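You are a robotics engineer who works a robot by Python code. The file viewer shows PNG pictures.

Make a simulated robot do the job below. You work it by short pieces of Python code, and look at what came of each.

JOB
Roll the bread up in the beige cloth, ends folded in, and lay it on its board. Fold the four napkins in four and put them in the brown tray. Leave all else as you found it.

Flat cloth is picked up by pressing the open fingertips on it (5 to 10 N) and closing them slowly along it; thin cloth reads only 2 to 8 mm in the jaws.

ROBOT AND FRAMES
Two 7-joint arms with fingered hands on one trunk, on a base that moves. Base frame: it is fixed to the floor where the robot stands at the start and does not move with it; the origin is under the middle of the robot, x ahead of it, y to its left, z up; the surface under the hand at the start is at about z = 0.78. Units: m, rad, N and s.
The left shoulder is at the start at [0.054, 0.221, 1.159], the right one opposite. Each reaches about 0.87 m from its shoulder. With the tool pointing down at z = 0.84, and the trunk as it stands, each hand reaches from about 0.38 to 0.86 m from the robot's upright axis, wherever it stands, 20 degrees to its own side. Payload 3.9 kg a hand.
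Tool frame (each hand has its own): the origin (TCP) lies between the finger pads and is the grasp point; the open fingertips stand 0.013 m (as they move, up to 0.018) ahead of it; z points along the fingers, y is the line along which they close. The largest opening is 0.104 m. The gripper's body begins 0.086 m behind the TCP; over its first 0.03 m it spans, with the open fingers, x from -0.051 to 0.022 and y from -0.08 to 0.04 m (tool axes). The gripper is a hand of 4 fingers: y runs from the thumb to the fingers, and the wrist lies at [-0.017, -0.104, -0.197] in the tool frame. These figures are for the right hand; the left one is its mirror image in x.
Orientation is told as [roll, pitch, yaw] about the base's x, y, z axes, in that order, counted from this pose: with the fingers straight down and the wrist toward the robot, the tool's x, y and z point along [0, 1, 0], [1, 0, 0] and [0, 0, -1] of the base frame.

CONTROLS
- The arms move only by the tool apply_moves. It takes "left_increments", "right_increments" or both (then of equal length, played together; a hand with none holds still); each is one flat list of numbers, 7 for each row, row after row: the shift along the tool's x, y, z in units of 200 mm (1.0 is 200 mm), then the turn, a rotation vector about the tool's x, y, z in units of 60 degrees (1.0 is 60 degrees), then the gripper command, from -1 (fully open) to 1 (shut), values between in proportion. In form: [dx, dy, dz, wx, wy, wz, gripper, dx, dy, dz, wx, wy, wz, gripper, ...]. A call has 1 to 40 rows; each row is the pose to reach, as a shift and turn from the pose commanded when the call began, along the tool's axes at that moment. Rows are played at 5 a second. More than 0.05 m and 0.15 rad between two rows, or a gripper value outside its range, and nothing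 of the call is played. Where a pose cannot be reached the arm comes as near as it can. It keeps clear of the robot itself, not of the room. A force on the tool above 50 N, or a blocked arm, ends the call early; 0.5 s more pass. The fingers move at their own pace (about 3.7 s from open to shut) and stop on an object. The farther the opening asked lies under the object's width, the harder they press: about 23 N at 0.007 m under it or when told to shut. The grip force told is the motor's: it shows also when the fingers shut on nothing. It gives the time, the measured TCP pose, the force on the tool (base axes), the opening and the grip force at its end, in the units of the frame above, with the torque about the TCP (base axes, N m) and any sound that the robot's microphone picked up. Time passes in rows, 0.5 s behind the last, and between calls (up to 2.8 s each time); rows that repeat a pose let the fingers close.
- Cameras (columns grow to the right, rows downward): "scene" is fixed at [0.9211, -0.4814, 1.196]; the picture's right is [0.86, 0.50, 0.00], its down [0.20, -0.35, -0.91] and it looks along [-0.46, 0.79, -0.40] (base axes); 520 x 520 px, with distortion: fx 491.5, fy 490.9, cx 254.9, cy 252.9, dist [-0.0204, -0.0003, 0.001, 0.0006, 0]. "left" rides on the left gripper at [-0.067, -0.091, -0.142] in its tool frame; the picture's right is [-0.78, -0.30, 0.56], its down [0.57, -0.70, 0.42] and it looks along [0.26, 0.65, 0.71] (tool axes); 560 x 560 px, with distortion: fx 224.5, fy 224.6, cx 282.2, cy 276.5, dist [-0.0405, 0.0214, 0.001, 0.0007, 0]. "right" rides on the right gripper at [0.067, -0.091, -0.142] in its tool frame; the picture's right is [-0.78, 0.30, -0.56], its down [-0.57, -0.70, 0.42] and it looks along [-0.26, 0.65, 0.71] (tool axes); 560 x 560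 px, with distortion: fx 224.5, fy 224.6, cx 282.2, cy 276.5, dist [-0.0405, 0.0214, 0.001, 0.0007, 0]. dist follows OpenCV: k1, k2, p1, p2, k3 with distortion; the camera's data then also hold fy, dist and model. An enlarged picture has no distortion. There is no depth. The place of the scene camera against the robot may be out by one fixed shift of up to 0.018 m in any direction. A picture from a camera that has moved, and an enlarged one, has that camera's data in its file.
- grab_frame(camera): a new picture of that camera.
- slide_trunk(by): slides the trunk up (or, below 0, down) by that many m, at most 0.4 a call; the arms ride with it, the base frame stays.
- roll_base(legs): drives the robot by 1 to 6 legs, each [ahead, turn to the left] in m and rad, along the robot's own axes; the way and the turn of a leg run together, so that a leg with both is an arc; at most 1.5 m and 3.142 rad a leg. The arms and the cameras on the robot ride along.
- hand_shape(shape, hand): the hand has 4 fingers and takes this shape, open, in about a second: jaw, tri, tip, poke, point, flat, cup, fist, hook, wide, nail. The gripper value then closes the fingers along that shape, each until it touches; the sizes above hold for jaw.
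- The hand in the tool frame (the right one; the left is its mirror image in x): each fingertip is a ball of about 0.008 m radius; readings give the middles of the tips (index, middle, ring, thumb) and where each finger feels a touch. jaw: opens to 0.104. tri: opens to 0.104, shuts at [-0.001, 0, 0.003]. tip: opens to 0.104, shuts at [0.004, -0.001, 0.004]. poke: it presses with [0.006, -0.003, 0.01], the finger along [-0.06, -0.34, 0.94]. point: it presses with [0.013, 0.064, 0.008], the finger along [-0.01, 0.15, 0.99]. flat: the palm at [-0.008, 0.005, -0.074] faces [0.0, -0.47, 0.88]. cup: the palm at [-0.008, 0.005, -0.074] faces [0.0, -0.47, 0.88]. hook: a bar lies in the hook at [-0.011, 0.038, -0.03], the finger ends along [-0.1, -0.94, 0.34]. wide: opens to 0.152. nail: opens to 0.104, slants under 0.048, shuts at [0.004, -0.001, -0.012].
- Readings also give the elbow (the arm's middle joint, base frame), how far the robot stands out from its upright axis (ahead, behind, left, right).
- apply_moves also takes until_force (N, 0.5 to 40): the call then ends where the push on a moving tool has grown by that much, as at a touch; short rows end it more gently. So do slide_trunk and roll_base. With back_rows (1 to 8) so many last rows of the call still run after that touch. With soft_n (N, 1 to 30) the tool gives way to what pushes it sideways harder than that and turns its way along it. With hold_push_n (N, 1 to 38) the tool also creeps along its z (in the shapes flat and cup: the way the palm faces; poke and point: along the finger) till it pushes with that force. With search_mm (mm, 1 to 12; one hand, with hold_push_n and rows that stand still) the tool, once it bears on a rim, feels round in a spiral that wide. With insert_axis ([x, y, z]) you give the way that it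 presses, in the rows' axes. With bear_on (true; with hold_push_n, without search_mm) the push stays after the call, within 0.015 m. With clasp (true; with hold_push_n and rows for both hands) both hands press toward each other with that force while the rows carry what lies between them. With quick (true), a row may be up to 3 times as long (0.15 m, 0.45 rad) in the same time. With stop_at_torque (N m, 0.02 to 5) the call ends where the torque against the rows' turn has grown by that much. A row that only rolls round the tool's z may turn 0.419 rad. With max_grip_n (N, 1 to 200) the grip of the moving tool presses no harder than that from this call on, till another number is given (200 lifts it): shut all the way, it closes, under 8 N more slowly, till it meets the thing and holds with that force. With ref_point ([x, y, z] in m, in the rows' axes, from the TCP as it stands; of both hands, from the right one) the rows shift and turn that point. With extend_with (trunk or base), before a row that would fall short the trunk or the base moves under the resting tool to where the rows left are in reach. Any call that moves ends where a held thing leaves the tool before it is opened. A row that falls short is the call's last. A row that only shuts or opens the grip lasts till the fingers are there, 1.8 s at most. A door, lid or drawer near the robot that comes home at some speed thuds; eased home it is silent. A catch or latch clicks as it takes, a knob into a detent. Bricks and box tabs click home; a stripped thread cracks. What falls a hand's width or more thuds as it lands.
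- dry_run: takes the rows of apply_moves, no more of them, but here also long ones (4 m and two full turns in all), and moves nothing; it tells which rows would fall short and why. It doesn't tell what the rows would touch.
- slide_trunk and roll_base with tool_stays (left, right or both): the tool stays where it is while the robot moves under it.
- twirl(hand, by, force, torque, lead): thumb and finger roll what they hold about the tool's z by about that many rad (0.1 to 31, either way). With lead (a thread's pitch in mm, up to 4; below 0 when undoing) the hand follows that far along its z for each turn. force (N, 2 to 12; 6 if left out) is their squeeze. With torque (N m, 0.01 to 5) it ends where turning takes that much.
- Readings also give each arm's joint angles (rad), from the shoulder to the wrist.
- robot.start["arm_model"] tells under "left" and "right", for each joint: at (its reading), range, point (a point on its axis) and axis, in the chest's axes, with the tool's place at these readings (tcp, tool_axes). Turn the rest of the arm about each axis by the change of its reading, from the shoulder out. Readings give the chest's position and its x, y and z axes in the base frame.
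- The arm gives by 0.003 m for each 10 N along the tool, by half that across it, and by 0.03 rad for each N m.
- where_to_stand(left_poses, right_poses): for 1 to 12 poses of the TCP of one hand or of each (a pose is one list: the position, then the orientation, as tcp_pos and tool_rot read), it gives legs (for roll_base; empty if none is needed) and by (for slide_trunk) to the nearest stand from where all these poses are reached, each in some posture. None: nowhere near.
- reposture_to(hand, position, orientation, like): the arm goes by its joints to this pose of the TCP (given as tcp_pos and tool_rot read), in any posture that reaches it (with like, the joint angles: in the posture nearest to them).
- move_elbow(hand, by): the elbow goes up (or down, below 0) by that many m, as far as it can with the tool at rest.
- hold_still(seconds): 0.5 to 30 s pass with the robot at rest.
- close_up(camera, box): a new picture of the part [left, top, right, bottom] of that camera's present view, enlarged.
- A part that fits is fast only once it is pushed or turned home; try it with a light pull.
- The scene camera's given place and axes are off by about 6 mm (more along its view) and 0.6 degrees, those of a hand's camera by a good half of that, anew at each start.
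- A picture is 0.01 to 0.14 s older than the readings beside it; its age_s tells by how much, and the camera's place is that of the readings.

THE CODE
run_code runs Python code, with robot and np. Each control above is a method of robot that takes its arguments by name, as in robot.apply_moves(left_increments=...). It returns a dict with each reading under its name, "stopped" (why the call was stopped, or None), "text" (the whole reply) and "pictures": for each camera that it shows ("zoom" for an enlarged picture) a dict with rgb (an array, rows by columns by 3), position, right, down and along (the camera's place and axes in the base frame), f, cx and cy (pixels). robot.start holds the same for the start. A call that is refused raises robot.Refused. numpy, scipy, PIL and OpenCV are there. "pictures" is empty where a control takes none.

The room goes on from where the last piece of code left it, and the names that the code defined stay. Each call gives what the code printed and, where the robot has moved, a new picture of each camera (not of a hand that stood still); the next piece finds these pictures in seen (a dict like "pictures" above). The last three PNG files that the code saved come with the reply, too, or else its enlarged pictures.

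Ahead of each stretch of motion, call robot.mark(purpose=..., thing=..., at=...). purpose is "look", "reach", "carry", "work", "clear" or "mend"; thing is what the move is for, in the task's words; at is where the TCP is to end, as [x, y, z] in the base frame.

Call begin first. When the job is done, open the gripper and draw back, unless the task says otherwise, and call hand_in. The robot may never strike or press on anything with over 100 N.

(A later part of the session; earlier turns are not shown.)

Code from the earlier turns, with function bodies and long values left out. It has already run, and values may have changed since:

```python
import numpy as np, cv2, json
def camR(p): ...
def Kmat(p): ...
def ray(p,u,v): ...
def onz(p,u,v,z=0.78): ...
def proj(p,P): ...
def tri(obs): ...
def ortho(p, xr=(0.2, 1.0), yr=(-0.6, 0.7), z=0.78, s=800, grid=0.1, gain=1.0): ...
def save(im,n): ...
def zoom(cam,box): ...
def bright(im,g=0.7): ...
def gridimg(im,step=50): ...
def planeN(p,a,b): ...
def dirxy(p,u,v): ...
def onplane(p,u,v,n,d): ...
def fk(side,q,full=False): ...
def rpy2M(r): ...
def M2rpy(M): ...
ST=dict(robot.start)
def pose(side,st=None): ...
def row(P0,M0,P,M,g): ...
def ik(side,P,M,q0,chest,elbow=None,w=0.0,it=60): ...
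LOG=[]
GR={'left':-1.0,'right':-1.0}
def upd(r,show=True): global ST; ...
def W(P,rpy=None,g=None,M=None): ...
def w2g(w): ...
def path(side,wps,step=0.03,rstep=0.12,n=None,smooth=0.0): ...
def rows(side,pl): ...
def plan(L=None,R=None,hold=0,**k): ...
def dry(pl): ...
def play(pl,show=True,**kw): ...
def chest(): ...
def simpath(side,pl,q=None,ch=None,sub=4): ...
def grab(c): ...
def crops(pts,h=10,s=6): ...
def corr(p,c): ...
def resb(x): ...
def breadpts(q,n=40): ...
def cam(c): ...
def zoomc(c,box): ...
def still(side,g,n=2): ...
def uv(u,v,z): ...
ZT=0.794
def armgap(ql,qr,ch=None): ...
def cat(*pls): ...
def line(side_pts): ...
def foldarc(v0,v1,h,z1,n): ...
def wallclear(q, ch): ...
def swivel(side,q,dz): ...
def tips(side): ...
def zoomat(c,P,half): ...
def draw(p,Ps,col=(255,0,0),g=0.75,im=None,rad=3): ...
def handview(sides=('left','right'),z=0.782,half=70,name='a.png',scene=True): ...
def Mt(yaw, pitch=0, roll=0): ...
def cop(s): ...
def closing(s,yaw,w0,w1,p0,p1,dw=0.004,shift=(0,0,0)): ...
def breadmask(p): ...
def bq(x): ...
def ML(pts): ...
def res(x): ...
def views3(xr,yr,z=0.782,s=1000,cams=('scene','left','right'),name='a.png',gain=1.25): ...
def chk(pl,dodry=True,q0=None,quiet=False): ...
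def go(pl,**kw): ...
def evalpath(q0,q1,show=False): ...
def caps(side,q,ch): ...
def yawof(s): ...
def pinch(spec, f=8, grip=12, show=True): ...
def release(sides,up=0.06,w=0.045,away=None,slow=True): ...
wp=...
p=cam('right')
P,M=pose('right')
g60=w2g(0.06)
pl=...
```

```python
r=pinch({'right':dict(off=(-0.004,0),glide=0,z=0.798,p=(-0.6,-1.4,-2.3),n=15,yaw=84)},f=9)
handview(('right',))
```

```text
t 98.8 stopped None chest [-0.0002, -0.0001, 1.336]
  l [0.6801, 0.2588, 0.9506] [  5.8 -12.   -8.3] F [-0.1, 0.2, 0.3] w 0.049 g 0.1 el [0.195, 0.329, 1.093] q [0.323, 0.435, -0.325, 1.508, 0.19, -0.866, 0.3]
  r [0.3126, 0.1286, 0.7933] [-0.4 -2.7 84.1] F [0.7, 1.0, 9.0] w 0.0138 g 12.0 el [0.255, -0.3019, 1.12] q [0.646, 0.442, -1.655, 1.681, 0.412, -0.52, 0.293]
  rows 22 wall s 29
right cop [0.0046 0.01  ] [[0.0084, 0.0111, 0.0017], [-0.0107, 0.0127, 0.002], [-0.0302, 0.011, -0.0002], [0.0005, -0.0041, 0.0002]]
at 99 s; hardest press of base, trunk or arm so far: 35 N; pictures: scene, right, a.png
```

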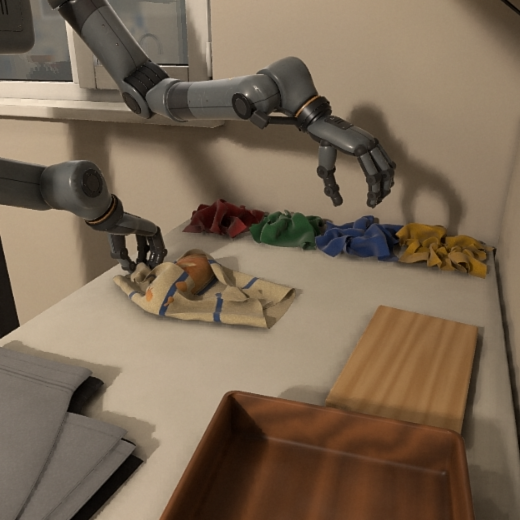

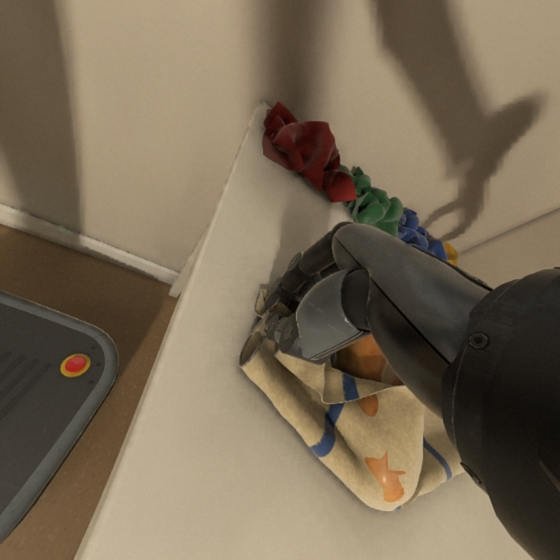

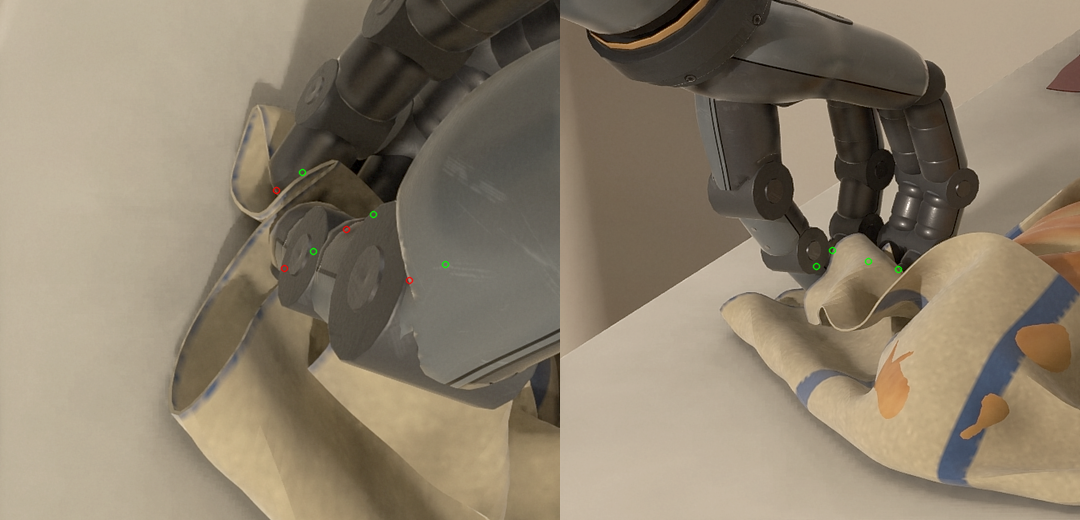

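```python
robot.mark(purpose='work',thing='beige cloth, near edge over the bread',at=[0.485,0.127,0.82])
wp=[(0.314,0.81,0),(0.33,0.843,2),(0.363,0.87,6),(0.405,0.882,10),(0.443,0.874,15),(0.47,0.856,19),(0.483,0.837,22),(0.487,0.823,24)]
pl=plan(R=[W([x,0.128,z],M=Mt(84-ro*0.25,-2-ro*0.4,ro*0.55)) for x,z,ro in wp],step=0.017,smooth=1)
r=go(pl,max_grip_n=16)
handview(('right',),half=130)
```

```text
t 102.2 stopped None chest [-0.0018, -0.0004, 1.3365]
  l [0.6791, 0.2583, 0.9516] [  5.9 -12.   -8.3] F [-0.2, 0.0, 0.2] w 0.049 g 0.0 el [0.195, 0.3281, 1.0941] q [0.323, 0.435, -0.325, 1.508, 0.19, -0.864, 0.3]
  r [0.4895, 0.1271, 0.8263] [ 13.1 -11.6  77.9] F [2.1, -0.1, 16.1] w 0.0107 g 16.7 el [0.318, -0.2459, 1.1709] q [0.909, 0.305, -1.36, 1.133, 1.88, -0.559, -0.833]
  rows 15 wall s 25
at 102 s; hardest press of base, trunk or arm so far: 35 N; pictures: scene, right, a.png
```

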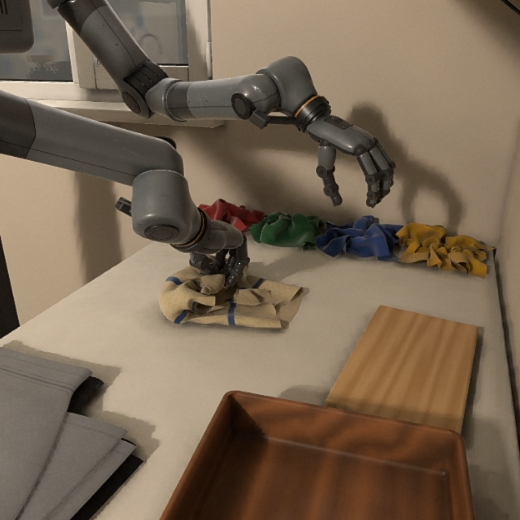

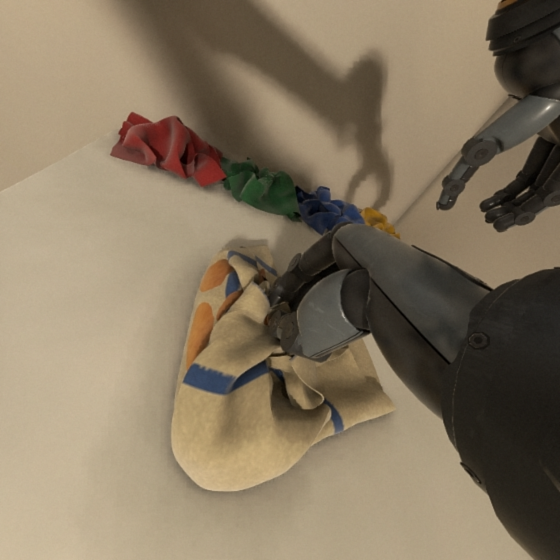

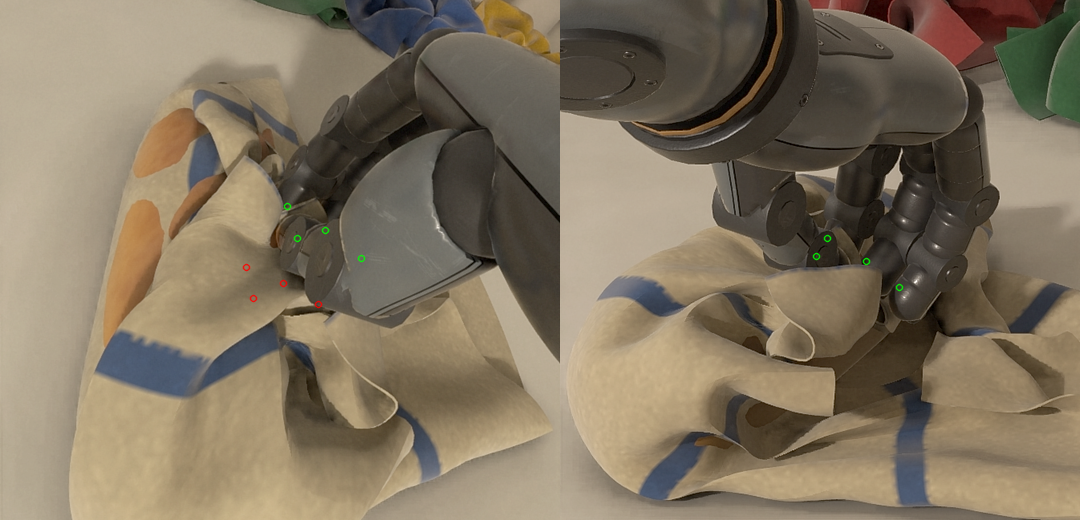

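```python
print(cop('right'),r.get('right_touch'))
P,M=pose('right')
r=play({'right':[(P+[0,0,0.003],M,1),(P+[0,0,0.006],M,1)]})
views3((0.33,0.68),(-0.02,0.30),z=0.805,s=1500,cams=('scene','right'))
save(bright(zoomc('scene',[140,220,320,380])['rgb']),'b.png')
```

```text
(array([ 0.0057, -0.0008]), array([  1.5,   3.6, -15.8]), array([-0.03 ,  0.108,  0.005])) [None, None, None, [0.0039, -0.0026, 0.0091]]
t 103.0 stopped None chest [-0.0002, 0.0, 1.336]
  l [0.68, 0.2586, 0.9506] [  5.8 -12.   -8.3] F [0.0, -0.1, 0.1] w 0.049 g 0.0 el [0.195, 0.3289, 1.0929] q [0.323, 0.435, -0.325, 1.508, 0.19, -0.866, 0.3]
  r [0.4882, 0.1272, 0.8273] [ 13.2 -11.4  77.9] F [0.9, 0.2, 7.6] w 0.0103 g 16.0 el [0.3191, -0.2492, 1.172] q [0.916, 0.318, -1.372, 1.155, 1.869, -0.55, -0.808]
  rows 2 wall s 7
at 103 s; hardest press of base, trunk or arm so far: 35 N; pictures: scene, a.png, b.png
```

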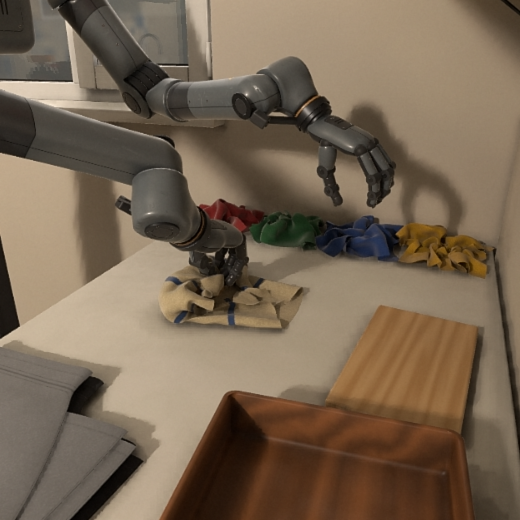

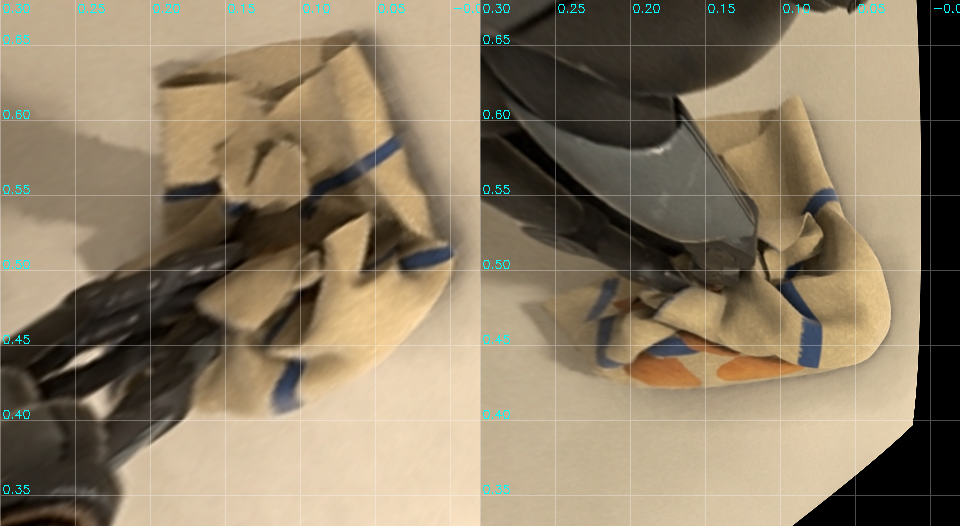

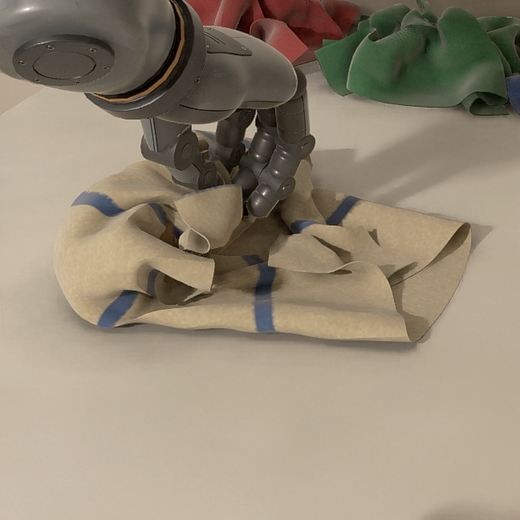

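```python
robot.mark(purpose='work',thing='bread, rolled in the cloth',at=[0.548,0.127,0.808])
wp=[(0.492,0.836),(0.508,0.838),(0.525,0.833),(0.538,0.824)]
pl=plan(R=[W([x,0.127,z],M=Mt(78-1.5*k,-11.5,13)) for k,(x,z) in enumerate(wp)],step=0.009,smooth=1)
r=go(pl)
views3((0.36,0.68),(-0.02,0.30),z=0.805,s=1500,cams=('scene','right'))
save(bright(zoomc('scene',[150,220,330,380])['rgb']),'b.png')
```

```text
t 105.3 stopped None chest [0.0001, -0.0002, 1.3361]
  l [0.6802, 0.2584, 0.9506] [  5.8 -11.9  -8.3] F [0.1, -0.1, 0.3] w 0.049 g 0.1 el [0.1949, 0.329, 1.094] q [0.323, 0.435, -0.325, 1.508, 0.19, -0.866, 0.3]
  r [0.5373, 0.1258, 0.8207] [ 13.2 -11.3  73.4] F [0.1, 0.4, 1.1] w 0.0058 g 7.5 el [0.3178, -0.2079, 1.1689] q [0.922, 0.173, -1.234, 0.853, 1.908, -0.641, -0.942]
  rows 7 wall s 18
at 105 s; hardest press of base, trunk or arm so far: 35 N; pictures: scene, right, a.png, b.png
```

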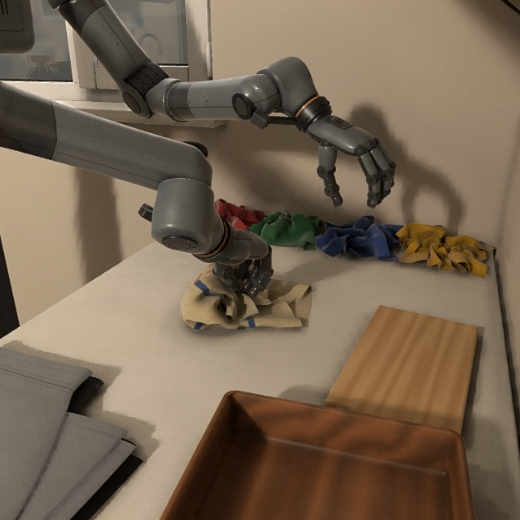

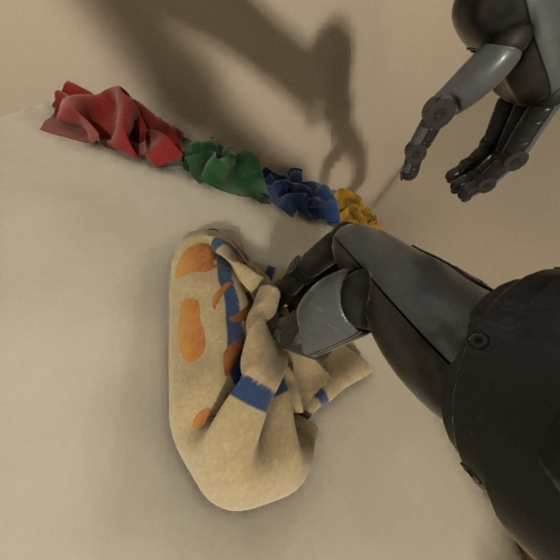

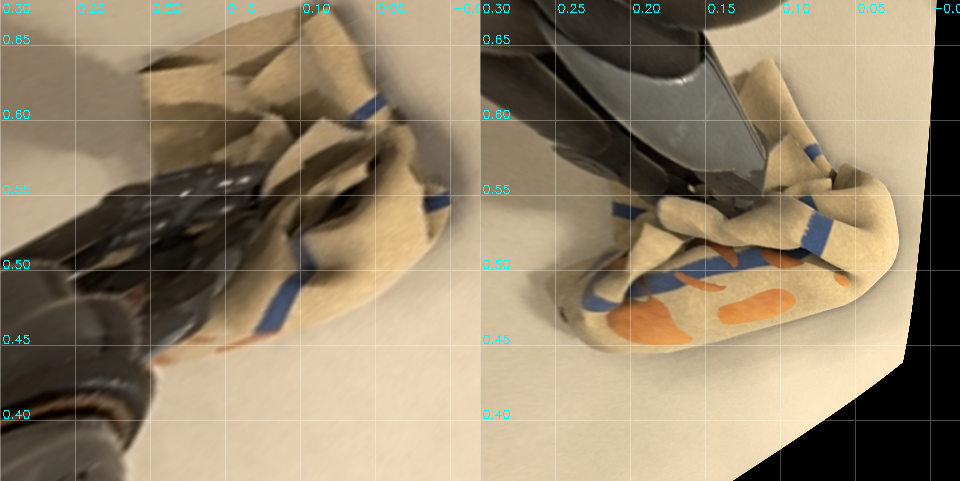

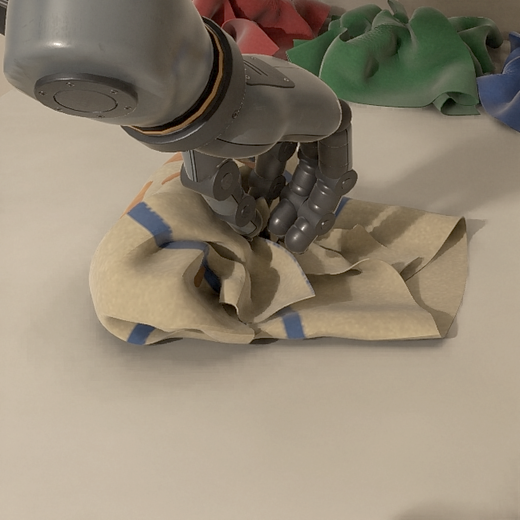

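```python
print(ST['right_fingertips'])
wp=[(0.549,0.129,0.822),(0.562,0.132,0.816),(0.572,0.134,0.808)]
pl=plan(R=[W(p_,M=Mt(72-2*k,-11.5,11-2*k)) for k,p_ in enumerate(wp)],step=0.008,smooth=1)
chk(pl); r=go(pl); print(ST['right_fingertips'])
views3((0.40,0.72),(-0.02,0.30),z=0.805,s=1500,cams=('scene','right'))
save(bright(zoomc('scene',[160,220,340,380])['rgb']),'b.png')
```

```text
[[0.0082, 0.0102, 0.0037], [-0.0112, 0.0102, 0.003], [-0.0302, 0.0063, 0.0004], [0.0, -0.0042, 0.0015]]
  right err 0.0000 margin [2.03 0.49 1.31 0.69 0.97 1.4  2.08] elbow [ 0.316 -0.182  1.17 ] q [ 0.94  0.09 -1.26  0.72  1.85 -0.49 -0.91] 
  gap (0.106, 8, 9) row 5 of 5
  dry: every row is in reach
t 106.6 stopped None chest [0.0003, 0.0004, 1.3359]
  l [0.6804, 0.2589, 0.9503] [  5.8 -11.9  -8.3] F [0.0, 0.1, 0.4] w 0.049 g 0.2 el [0.195, 0.329, 1.0931] q [0.323, 0.435, -0.325, 1.51, 0.19, -0.867, 0.3]
  r [0.5716, 0.1338, 0.8082] [  6.8 -11.3  68.4] F [0.4, -0.1, 0.9] w 0.0058 g 7.0 el [0.3178, -0.183, 1.1722] q [0.956, 0.094, -1.29, 0.731, 1.88, -0.483, -0.908]
  rows 5 wall s 11
[[0.0082, 0.0102, 0.0037], [-0.0112, 0.0102, 0.003], [-0.0302, 0.0063, 0.0004], [0.0, -0.0042, 0.0015]]
at 107 s; hardest press of base, trunk or arm so far: 35 N; pictures: scene, right, a.png, b.png
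```

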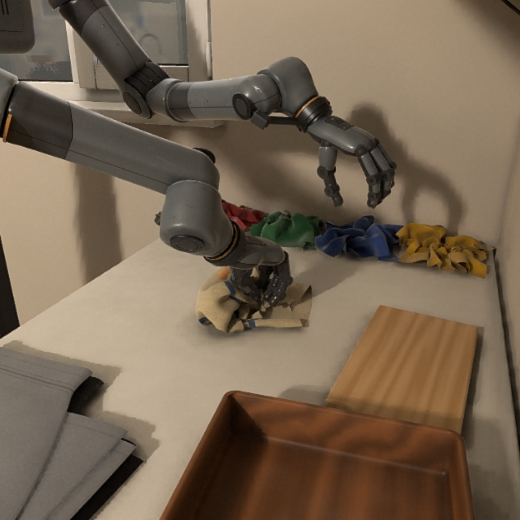

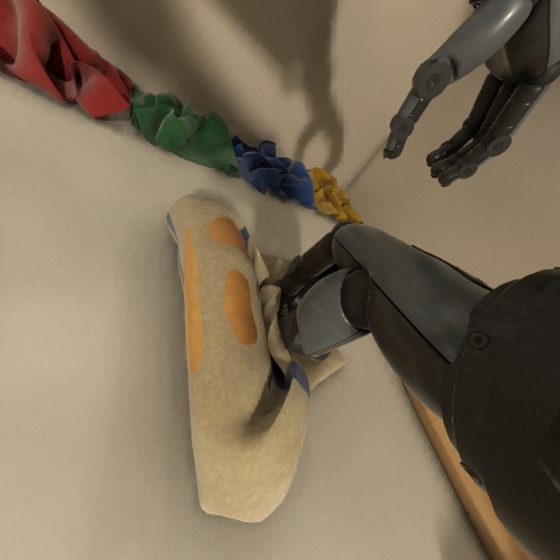

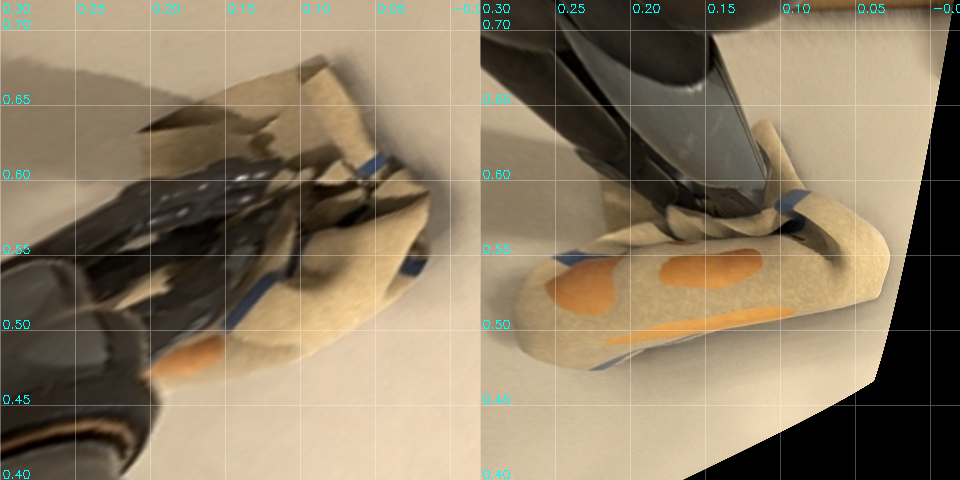

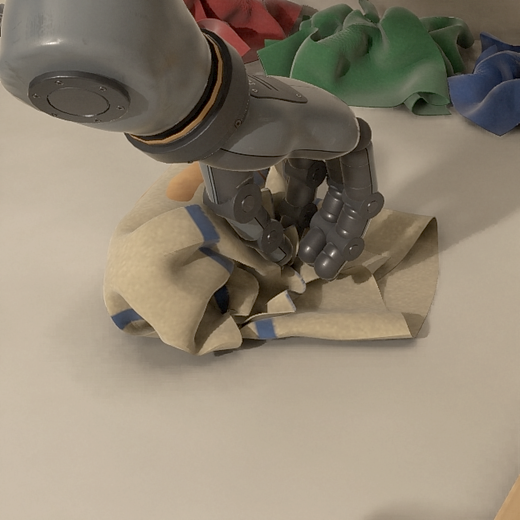

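```python
robot.mark(purpose='clear',thing='beige cloth, near edge',at=[0.55,0.12,0.885])
P,M=pose('right')
pl={'right':[(P,M,w2g(0.016)),(P+[0.001,0,0.001],M,w2g(0.026)),(P+[0.002,0,0.005],M,w2g(0.034)),(P+[0.004,0,0.016],M,w2g(0.036)),(P+[0.005,0,0.035],Mt(66,-11,6),w2g(0.036)),(P+[0.0,-0.002,0.06],Mt(62,-12,4),w2g(0.036)),(P+[-0.015,-0.006,0.08],Mt(56,-13,2),w2g(0.036)),(P+[-0.04,-0.012,0.09],Mt(49,-15,0),w2g(0.036)),(P+[-0.07,-0.02,0.095],Mt(42,-17,0),w2g(0.036))]}
r=go(pl)
views3((0.40,0.72),(-0.02,0.30),z=0.805,s=1500,cams=('scene','right','left'))
save(np.hstack([bright(zoomc('scene',[170,230,330,370])['rgb']),bright(zoomat('right',[0.55,0.13,0.80],110)['rgb'])[:520]]),'b.png')
```

```text
t 110.6 stopped None chest [0.0006, 0.0002, 1.336]
  l [0.6806, 0.259, 0.95] [  5.8 -11.9  -8.3] F [-0.2, 0.0, 0.6] w 0.049 g 0.0 el [0.195, 0.3289, 1.094] q [0.323, 0.435, -0.325, 1.508, 0.19, -0.866, 0.3]
  r [0.501, 0.114, 0.9033] [  0.1 -17.   41.8] F [0.3, 0.1, -0.1] w 0.0349 g 0.1 el [0.2059, -0.294, 1.087] q [0.414, 0.374, -1.145, 1.646, -0.086, -0.67, 0.78]
  rows 9 wall s 17
at 111 s; hardest press of base, trunk or arm so far: 35 N; pictures: scene, right, a.png, b.png
```

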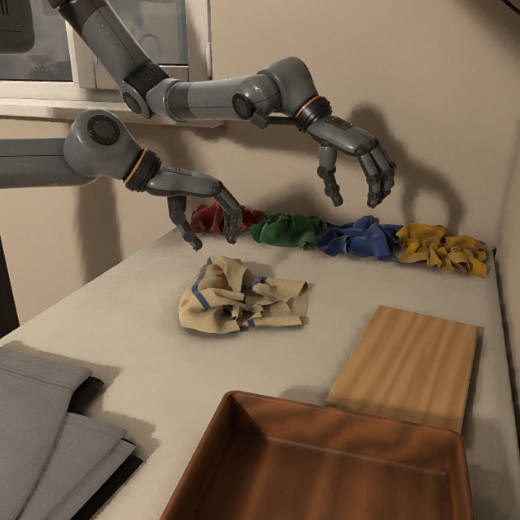

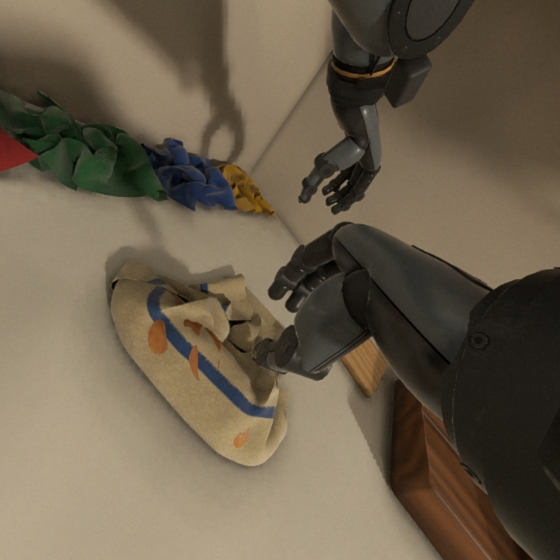

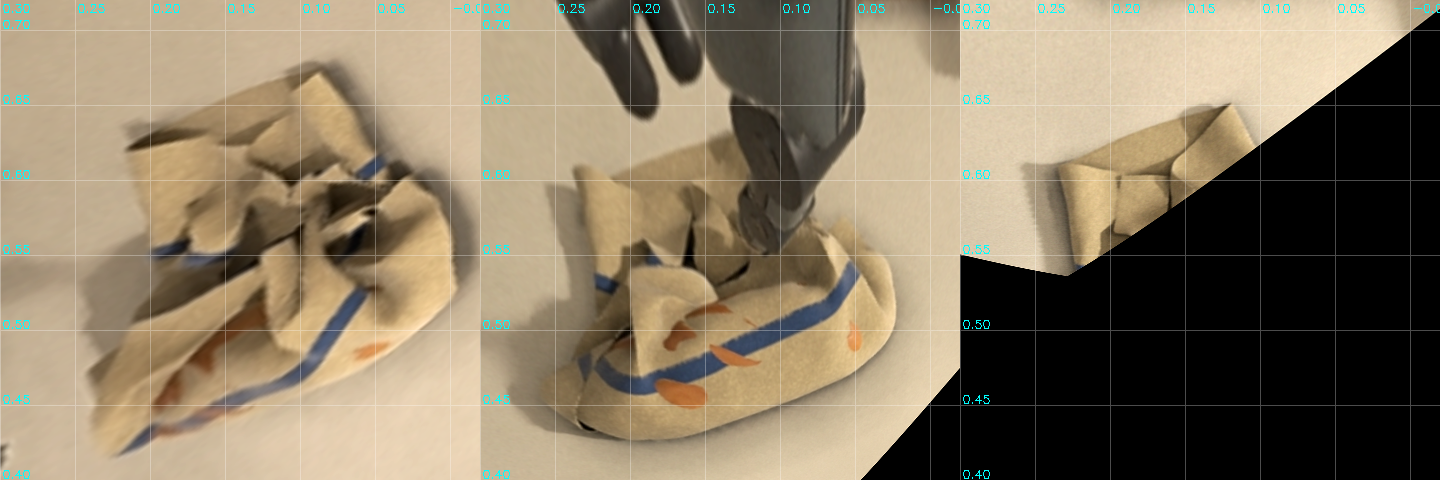

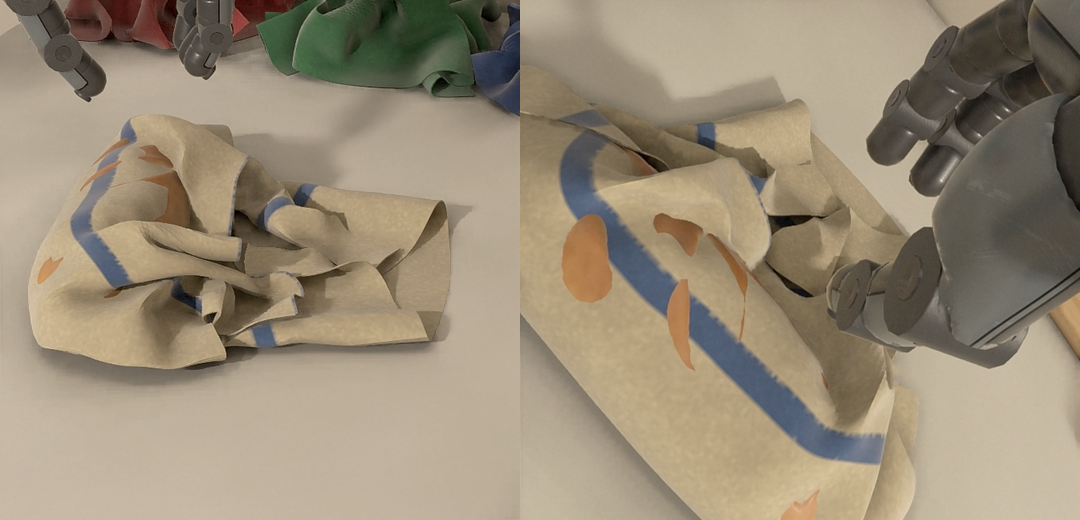

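```python
robot.mark(purpose='reach',thing='bread roll',at=[0.39,0.10,0.85])
r=upd(robot.hand_shape(shape='flat',hand='right')); GR['right']=-1.0
T=np.array(ST['right_fingertips']); n_=np.array([0,-0.47,0.883]); f_=np.array([0,0.883,0.47]); print(T,T@n_,T@f_)
save(bright(zoomc('scene',[100,110,330,300])['rgb']),'a.png')
```

```text
t 111.5 stopped None chest [0.0001, 0.0001, 1.336]
  l [0.6803, 0.259, 0.9503] [  5.8 -11.9  -8.3] F [-0.2, -0.1, 0.6] w 0.049 g 0.1 el [0.195, 0.3289, 1.094] q [0.323, 0.435, -0.325, 1.508, 0.19, -0.866, 0.3]
  r [0.5005, 0.1145, 0.903] [  0.1 -17.   41.8] F [0.2, 0.1, -0.1] w 0.096 g 0.0 el [0.2061, -0.2931, 1.0861] q [0.412, 0.37, -1.145, 1.644, -0.086, -0.67, 0.782]
[[ 0.0159  0.0941 -0.0217]
 [-0.0115  0.1033 -0.0159]
 [-0.038   0.09   -0.0167]
 [ 0.0461  0.0529 -0.0445]] [-0.0634 -0.0626 -0.057  -0.0642] [0.0729 0.0837 0.0716 0.0258]
at 112 s; hardest press of base, trunk or arm so far: 35 N; pictures: scene, right, a.png
```

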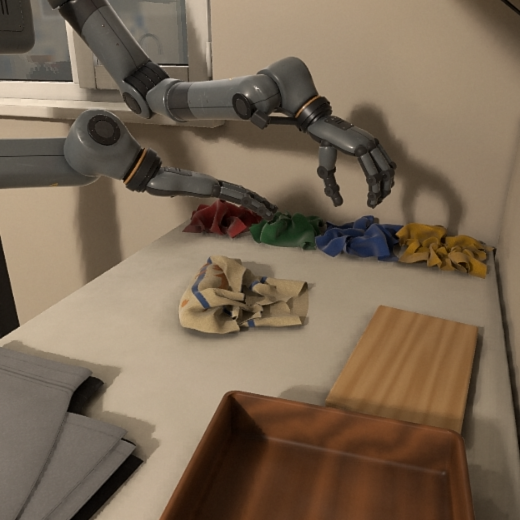

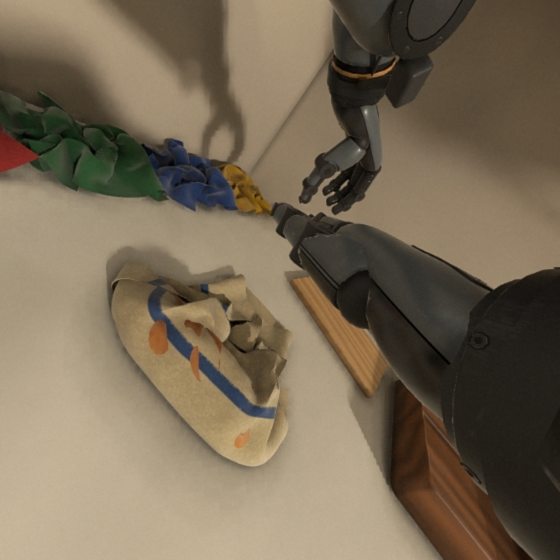

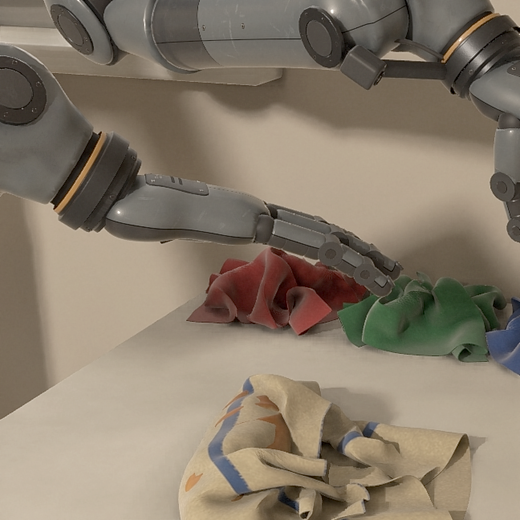

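```python
ang=np.radians(15); D=np.array([np.cos(ang),np.sin(ang),0]); Mf=Mt(16,-26)
pc=np.array([-0.009,0,0])+0.060*f_-0.054*n_
top=np.array([0.478,0.134,0.857])
Ps=top-Mf@pc; print(Ps)
pl=plan(R=[W(Ps+[0.02,0.005,0.045],M=Mt(24,-23)),W(Ps+[0,0,0.02],M=Mf),W(Ps,M=Mf)],step=0.022,smooth=1)
chk(pl)
full={'right':pl['right']+[(Ps+D*0.03*k-[0,0,0.02],Mf,-1) for k in range(1,11)]}; chk(full)
```

```text
[0.416  0.1256 0.8051]
  right err 0.0000 margin [1.11 0.47 1.44 0.9  1.56 1.29 1.33] elbow [ 0.078 -0.217  1.046] q [-0.02  0.07 -1.08  1.23 -1.3  -0.71  1.67] 
  gap (0.091, 8, 5) row 1 of 7
  dry: every row is in reach
  right err 0.2774 margin [1.11 0.02 1.16 0.02 0.02 1.29 0.02] elbow [ 0.289 -0.138  1.152] q [ 0.82 -0.25  0.64  0.05 -2.84 -0.36  2.49] 
  gap (0.025, 7, 5) row 16 of 17
  dry: right hand would fall short: row 13, 14, 15, 16, 17 (row 13: the arm would meet the robot's body; short by 0.009 m and 0.0 rad; the last pose is in reach with the trunk moved by -0.3 m; with extend_with the robot looks for a place from which the rows are in reach)
right fingertips at the last pose, as now bent (base frame): [[0.775, 0.238, 0.846], [0.793, 0.215, 0.844], [0.788, 0.186, 0.84], [0.721, 0.254, 0.849]]
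at 112 s; hardest press of base, trunk or arm so far: 35 N; pictures: scene
```

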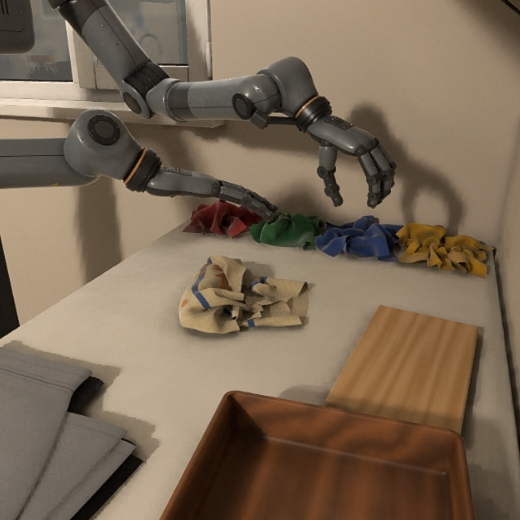

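```python
def sim_trunk(side,q,dz,stay=True):
    q=np.array(q,float)
    if not stay: return q
    P,M=fk(side,q)
    for k in range(1,11): q,e,p_=ik(side,P-[0,0,dz*k/10],M,q,np.zeros(3),it=10)
    return q
class Virt:
    def __init__(s,dz=0,ql=None,qr=None): s.dz,s.q=dz,{'left':ql,'right':qr}
    def __enter__(s):
        global ST
        s.old=dict(ST); ST['chest position']=list(chest()+[0,0,s.dz])
        for k,q in s.q.items():
            if q is not None:
                ST[k+'_joint angles']=list(q); P,M=fk(k,q); ST[k+'_tcp_pos']=list(P+chest()); ST[k+'_tool_rot']=list(M2rpy(M))
    def __exit__(s,*a): ST.clear(); ST.update(s.old)
qL=np.array(ST['left_joint angles']); qR=np.array(ST['right_joint angles'])
for dz in (-0.13,-0.18):
  for sw in (0,0.05):
    ql=sim_trunk('left',qL,dz); qr=sim_trunk('right',qR,dz); qr=swivel('right',qr,sw) if sw else qr
    with Virt(dz,ql,qr):
        print(dz,sw,'left',wallclear(ql,chest()),fk('left',ql,True)[2][3]+chest())
        Mf=Mt(24,-26); Ps=top-Mf@pc
        pl=plan(R=[W(Ps+[0.02,0.005,0.045],M=Mt(28,-23)),W(Ps+[0,0,0.02],M=Mf),W(Ps,M=Mf)],step=0.022,smooth=1)
        full={'right':pl['right']+[(Ps+D*0.03*k-[0,0,0.02],Mf,-1) for k in range(1,10)]}; chk(full,False)
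```

```text
-0.13 0 left (0.101, 0.046) [0.2232 0.3484 0.9893]
  right err 0.0000 margin [1.31 0.25 1.32 0.52 2.1  1.   1.48] elbow [ 0.28  -0.125  1.019] q [ 0.83 -0.15 -1.03  0.56 -0.62 -0.39  1.52] 
  gap (0.088, 7, 5) row 16 of 16
-0.13 0.05 left (0.101, 0.046) [0.2232 0.3484 0.9893]
  right err 0.0000 margin [1.54 0.31 1.14 0.52 2.19 0.91 1.34] elbow [ 0.294 -0.136  1.029] q [ 0.91 -0.09 -1.26  0.59 -0.48 -0.43  1.66] 
  gap (0.088, 7, 5) row 16 of 16
-0.18 0 left (0.099, 0.05) [0.241  0.3523 0.9543]
  right err 0.0000 margin [1.42 0.37 1.27 0.44 2.22 0.85 1.71] elbow [ 0.292 -0.156  0.969] q [ 0.84 -0.03 -1.08  0.86 -0.33 -0.57  1.29] 
  gap (0.088, 7, 5) row 16 of 16
-0.18 0.05 left (0.099, 0.05) [0.241  0.3523 0.9543]
  right err 0.0000 margin [1.63 0.44 1.13 0.42 2.3  0.79 1.55] elbow [ 0.311 -0.168  0.987] q [ 0.94  0.04 -1.26  0.88 -0.25 -0.59  1.45] 
  gap (0.088, 7, 5) row 16 of 16
at 112 s; hardest press of base, trunk or arm so far: 35 N; pictures: none, as the robot has not moved
```

```python
i=[k for k,l in enumerate(LOG) if l.get('t')==78.5][0]
print(sim_trunk('left',LOG[i-1]['left_joint angles'],0.075),LOG[i]['left_joint angles'])
cl=[wallclear(sim_trunk('left',qL,d),chest()+[0,0,d]) for d in np.linspace(-0.02,-0.18,9)]; print(cl)
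if min(c[1] for c in cl)>0.035:
    r=upd(robot.slide_trunk(by=-0.18,tool_stays='both')); print(wallclear(np.array(ST['left_joint angles']),chest()))
    Mf=Mt(24,-26); Ps=top-Mf@pc
    pl=plan(R=[W(Ps+[0.02,0.005,0.045],M=Mt(28,-23)),W(Ps+[0,0,0.02],M=Mf),W(Ps,M=Mf)],step=0.022,smooth=1)
    full={'right':pl['right']+[(Ps+D*0.03*k-[0,0,0.02],Mf,-1) for k in range(1,10)]}; chk(full)
    r=go(pl)
    save(np.hstack([bright(zoomc('scene',[130,200,330,370])['rgb']),bright(cam('right')['rgb'])[:520]]),'b.png')
```

```text
[ 0.4564  0.3891 -0.9719  1.4994  0.0999 -0.9507  0.899 ] [0.457, 0.389, -0.974, 1.497, 0.101, -0.948, 0.899]
[(0.113, 0.065), (0.11, 0.058), (0.107, 0.053), (0.105, 0.05), (0.103, 0.048), (0.101, 0.046), (0.1, 0.046), (0.099, 0.047), (0.099, 0.05)]
t 114.7 stopped None chest [0.0003, -0.0, 1.1562]
  l [0.6806, 0.259, 0.9514] [  5.7 -12.   -8.1] F [-0.1, 0.3, 0.3] w 0.049 g 0.1 el [0.2409, 0.3518, 0.9551] q [0.501, 0.545, -0.215, 1.787, 0.361, -1.304, 0.29]
  r [0.5007, 0.1141, 0.9032] [  0.  -17.   41.8] F [0.4, -0.1, -0.1] w 0.0 g 0.2 el [0.265, -0.3079, 0.9509] q [0.628, 0.456, -1.019, 2.058, 0.223, -1.11, 0.714]
(0.099, 0.05)
  right err 0.0000 margin [1.41 0.36 1.28 0.44 2.22 0.85 1.72] elbow [ 0.292 -0.155  0.969] q [ 0.84 -0.04 -1.07  0.86 -0.34 -0.57  1.28] 
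  gap (0.089, 7, 5) row 16 of 16
  dry: every row is in reach
t 117.2 stopped None chest [0.0002, -0.0, 1.1561]
  l [0.6805, 0.2591, 0.9502] [  5.7 -12.   -8.1] F [0.3, 0.1, 0.3] w 0.049 g 0.1 el [0.2412, 0.352, 0.9538] q [0.499, 0.545, -0.216, 1.785, 0.361, -1.3, 0.29]
  r [0.4192, 0.1173, 0.8048] [ -0.1 -25.9  23.9] F [0.3, -0.5, 0.2] w 0.0 g 0.1 el [0.1579, -0.2961, 0.8881] q [0.262, 0.365, -1.286, 1.941, -0.641, -1.089, 1.203]
  rows 7 wall s 2
at 117 s; hardest press of base, trunk or arm so far: 35 N; pictures: scene, right, b.png
```

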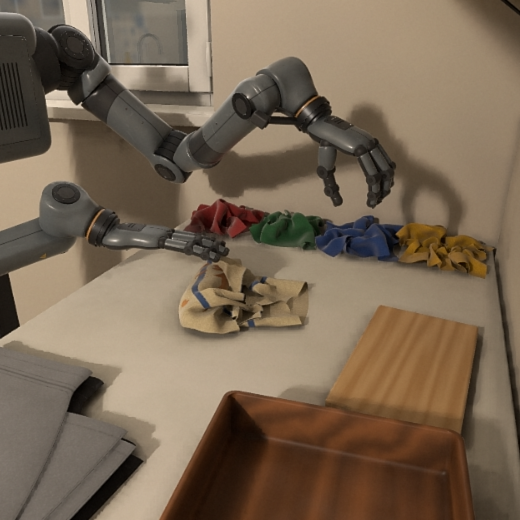

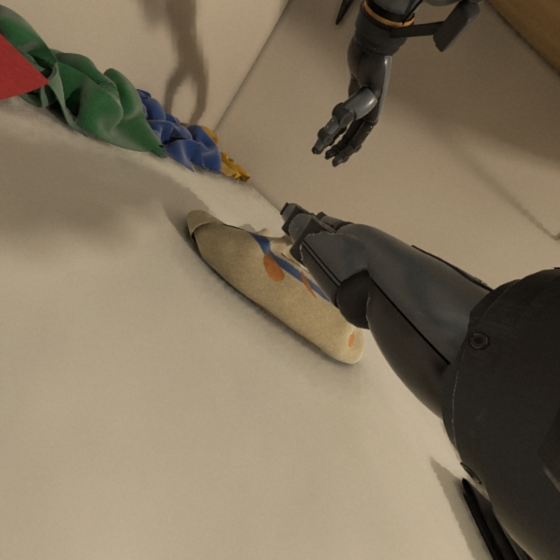

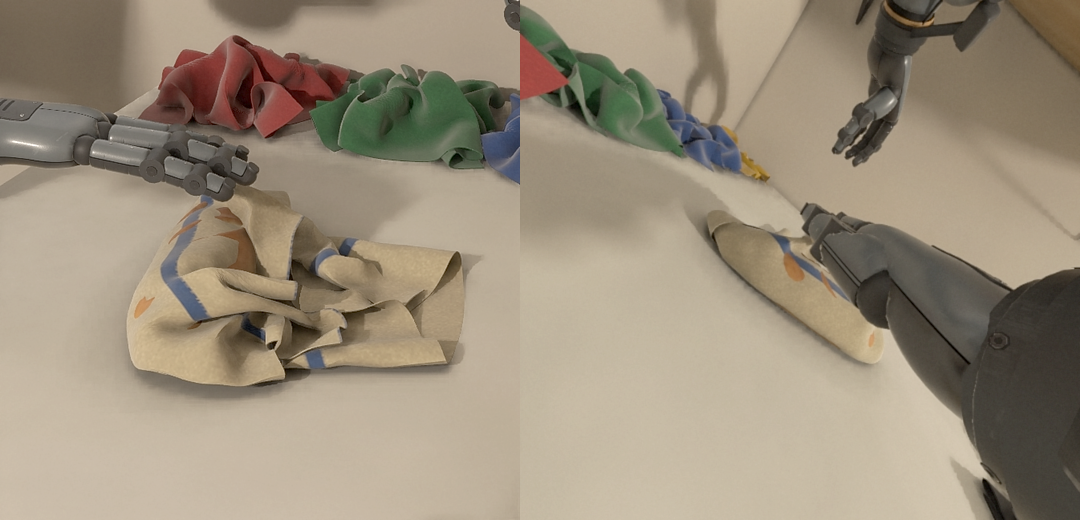

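```python
def tableclear(side,q):
    C,rad=caps(side,q,chest()); idx=np.r_[0:28,56:70]; C=C[idx]; rad=rad[idx].copy(); rad[5:9]=0.08
    u=C[:,0]+C[:,1]*0.11
    h=np.where((C[:,1]<-0.08)&(C[:,0]<0.66),0.825,np.where((C[:,1]<-0.05)&(C[:,0]>=0.62),0.855,np.where(C[:,1]>0.36,0.84,0.782)))
    return round(float((np.hypot(np.maximum(0.25-u,0),np.maximum(C[:,2]-h,0))-rad).min()),3)
Q=chk({'right':[(Ps+D*0.03*k-[0,0,0.03],Mf,-1) for k in range(0,10)]},False); print([tableclear('right',q) for q in Q['right']])
robot.mark(purpose='work',thing='bread, rolled in the cloth',at=list(Ps+D*0.27-[0,0,0.02]))
r=play(plan(R=[W(Ps-[0,0,0.035])],step=0.005),until_force=2); print(r.get('right_touch'),cop('right'))
```

```text
right err 0.0000 margin [1.4  0.35 1.27 0.65 2.17 0.98 1.68] elbow [ 0.29  -0.152  0.969] q [ 0.84 -0.05 -1.08  0.81 -0.37 -0.54  1.33] 
  gap (0.095, 7, 5) row 10 of 10
[0.029, 0.009, -0.005, -0.014, -0.014, -0.008, -0.0, 0.008, 0.019, 0.026]
t 119.0 stopped None chest [0.0001, -0.0001, 1.1561]
  l [0.6804, 0.259, 0.9502] [  5.7 -12.   -8.1] F [0.3, 0.2, 0.3] w 0.049 g 0.1 el [0.2412, 0.352, 0.9538] q [0.499, 0.545, -0.216, 1.785, 0.361, -1.3, 0.29]
  r [0.4179, 0.117, 0.7707] [ -0.1 -26.   23.9] F [0.4, -0.2, 0.4] w 0.0 g 0.0 el [0.1499, -0.2968, 0.886] q [0.234, 0.365, -1.297, 1.847, -0.709, -1.012, 1.278]
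  rows 7 wall s 7
None (array([ 0.2128, -0.0654]), array([-0.3,  0.4, -0.2]), array([ 0.01 ,  0.046, -0.033]))
at 119 s; hardest press of base, trunk or arm so far: 35 N; pictures: scene, right
```

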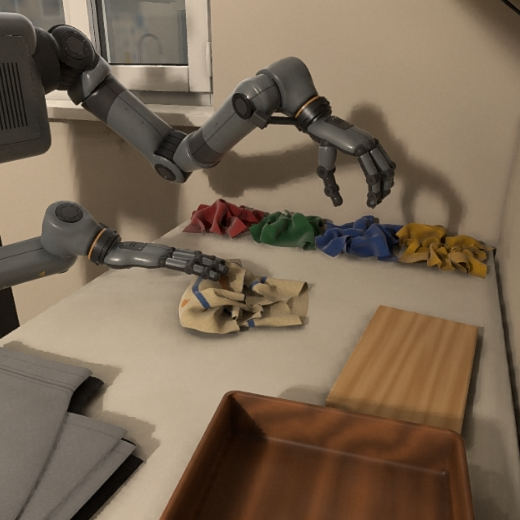

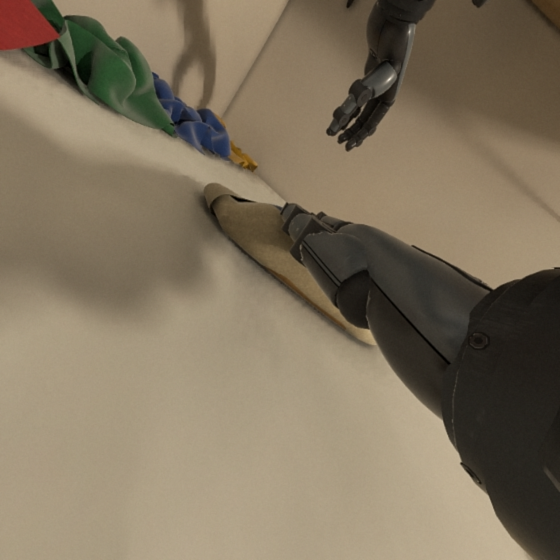

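```python
print(tips('right'))
save(np.hstack([draw(zoomc('scene',[140,220,280,360]),tips('right'),(0,255,0)),bright(zoomc('right',[180,160,400,380])['rgb'])[:520]]),'b.png')
qR=np.array(ST['right_joint angles']); P,M=pose('right')
for sw in (0.04,0.07):
    q=swivel('right',qR,sw); Q=chk({'right':[(P+D*0.03*k,Mf,-1) for k in range(0,10)]},False,q0={'right':q}); print([tableclear('right',q) for q in Q['right']])
```

```text
[[0.48   0.1635 0.8349]
 [0.501  0.1426 0.8341]
 [0.5037 0.1125 0.8356]
 [0.4287 0.1674 0.8376]]
  right err 0.0000 margin [1.68 0.43 1.04 0.64 2.27 0.85 1.44] elbow [ 0.313 -0.164  0.992] q [ 0.97  0.03 -1.35  0.82 -0.26 -0.56  1.57] 
  gap (0.099, 7, 5) row 10 of 10
[0.004, 0.0, 0.006, 0.011, 0.016, 0.019, 0.02, 0.02, 0.02, 0.02]
  right err 0.0000 margin [1.86 0.46 0.91 0.63 2.35 0.79 1.31] elbow [ 0.326 -0.168  1.008] q [ 1.05  0.06 -1.5   0.83 -0.2  -0.57  1.7 ] 
  gap (0.099, 7, 5) row 10 of 10
[0.01, 0.012, 0.014, 0.02, 0.02, 0.02, 0.02, 0.02, 0.02, 0.02]
at 119 s; hardest press of base, trunk or arm so far: 35 N; pictures: b.png
```

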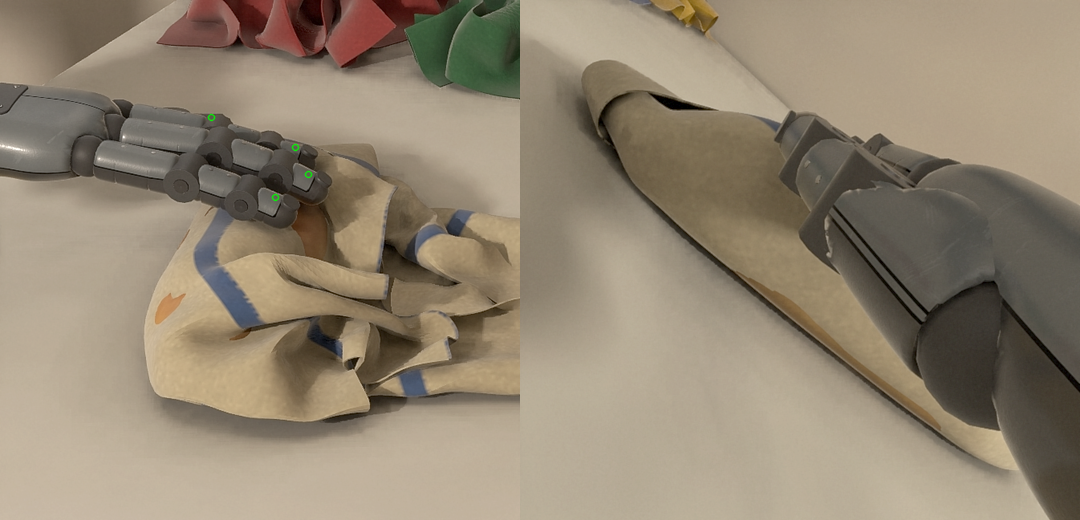

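```python
r=upd(robot.move_elbow(hand='right',by=0.075))
P,M=pose('right'); C0=P+M@pc; Mf=Mt(24,-23)
P0=C0-Mf@pc-D*0.004
pl={'right':[(P0,Mf,-1)]*6+[(P0+D*0.003*k,Mf,-1) for k in range(1,21)]}
Q=chk(pl); print([tableclear('right',q) for q in Q['right'][::5]])
r=play(pl,hold_push_n=3.5); print(r.get('right_touch'),tips('right'))
save(np.hstack([bright(zoomc('scene',[160,220,330,370])['rgb']),bright(zoomc('right',[160,140,420,400])['rgb'])[:520]]),'b.png')
```

```text
t 120.3 stopped None chest [0.0, 0.0, 1.1555]
  l [0.6803, 0.2589, 0.9504] [  5.7 -12.   -8.1] F [0.0, 0.1, 0.3] w 0.049 g 0.1 el [0.2412, 0.352, 0.9538] q [0.501, 0.545, -0.216, 1.785, 0.361, -1.302, 0.29]
  r [0.4177, 0.1169, 0.7704] [ -0.1 -26.   23.9] F [0.3, -0.3, -0.1] w 0.0 g 0.0 el [0.2728, -0.3109, 0.9589] q [0.724, 0.49, -1.676, 1.89, -0.504, -1.232, 1.702]
  right err 0.0000 margin [1.88 0.86 0.9  0.58 2.43 0.76 1.35] elbow [ 0.293 -0.295  0.972] q [ 0.8   0.45 -1.6   1.79 -0.33 -1.14  1.64] 
  gap (0.139, 1, 8) row 26 of 26
  dry: every row is in reach
[0.02, 0.02, 0.021, 0.022, 0.024, 0.025]
t 126.0 stopped None chest [-0.0001, 0.0, 1.1555]
  l [0.6801, 0.259, 0.9504] [  5.7 -12.   -8.1] F [0.1, 0.1, 0.4] w 0.049 g 0.1 el [0.2412, 0.352, 0.9538] q [0.501, 0.545, -0.216, 1.785, 0.361, -1.302, 0.29]
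  r [0.4678, 0.1301, 0.7629] [  0.3 -23.2  24. ] F [-0.4, -0.1, 2.8] w 0.096 g 0.2 el [0.2849, -0.2952, 0.9641] q [0.764, 0.445, -1.588, 1.759, -0.374, -1.107, 1.648]
  rows 26 wall s 43
[None, None, None, [0.0387, 0.0535, -0.0387]] [[0.5325 0.1759 0.8225]
 [0.5537 0.157  0.8219]
 [0.5566 0.1269 0.8237]
 [0.4809 0.1825 0.8288]]
at 126 s; hardest press of base, trunk or arm so far: 35 N; pictures: scene, right, b.png
```

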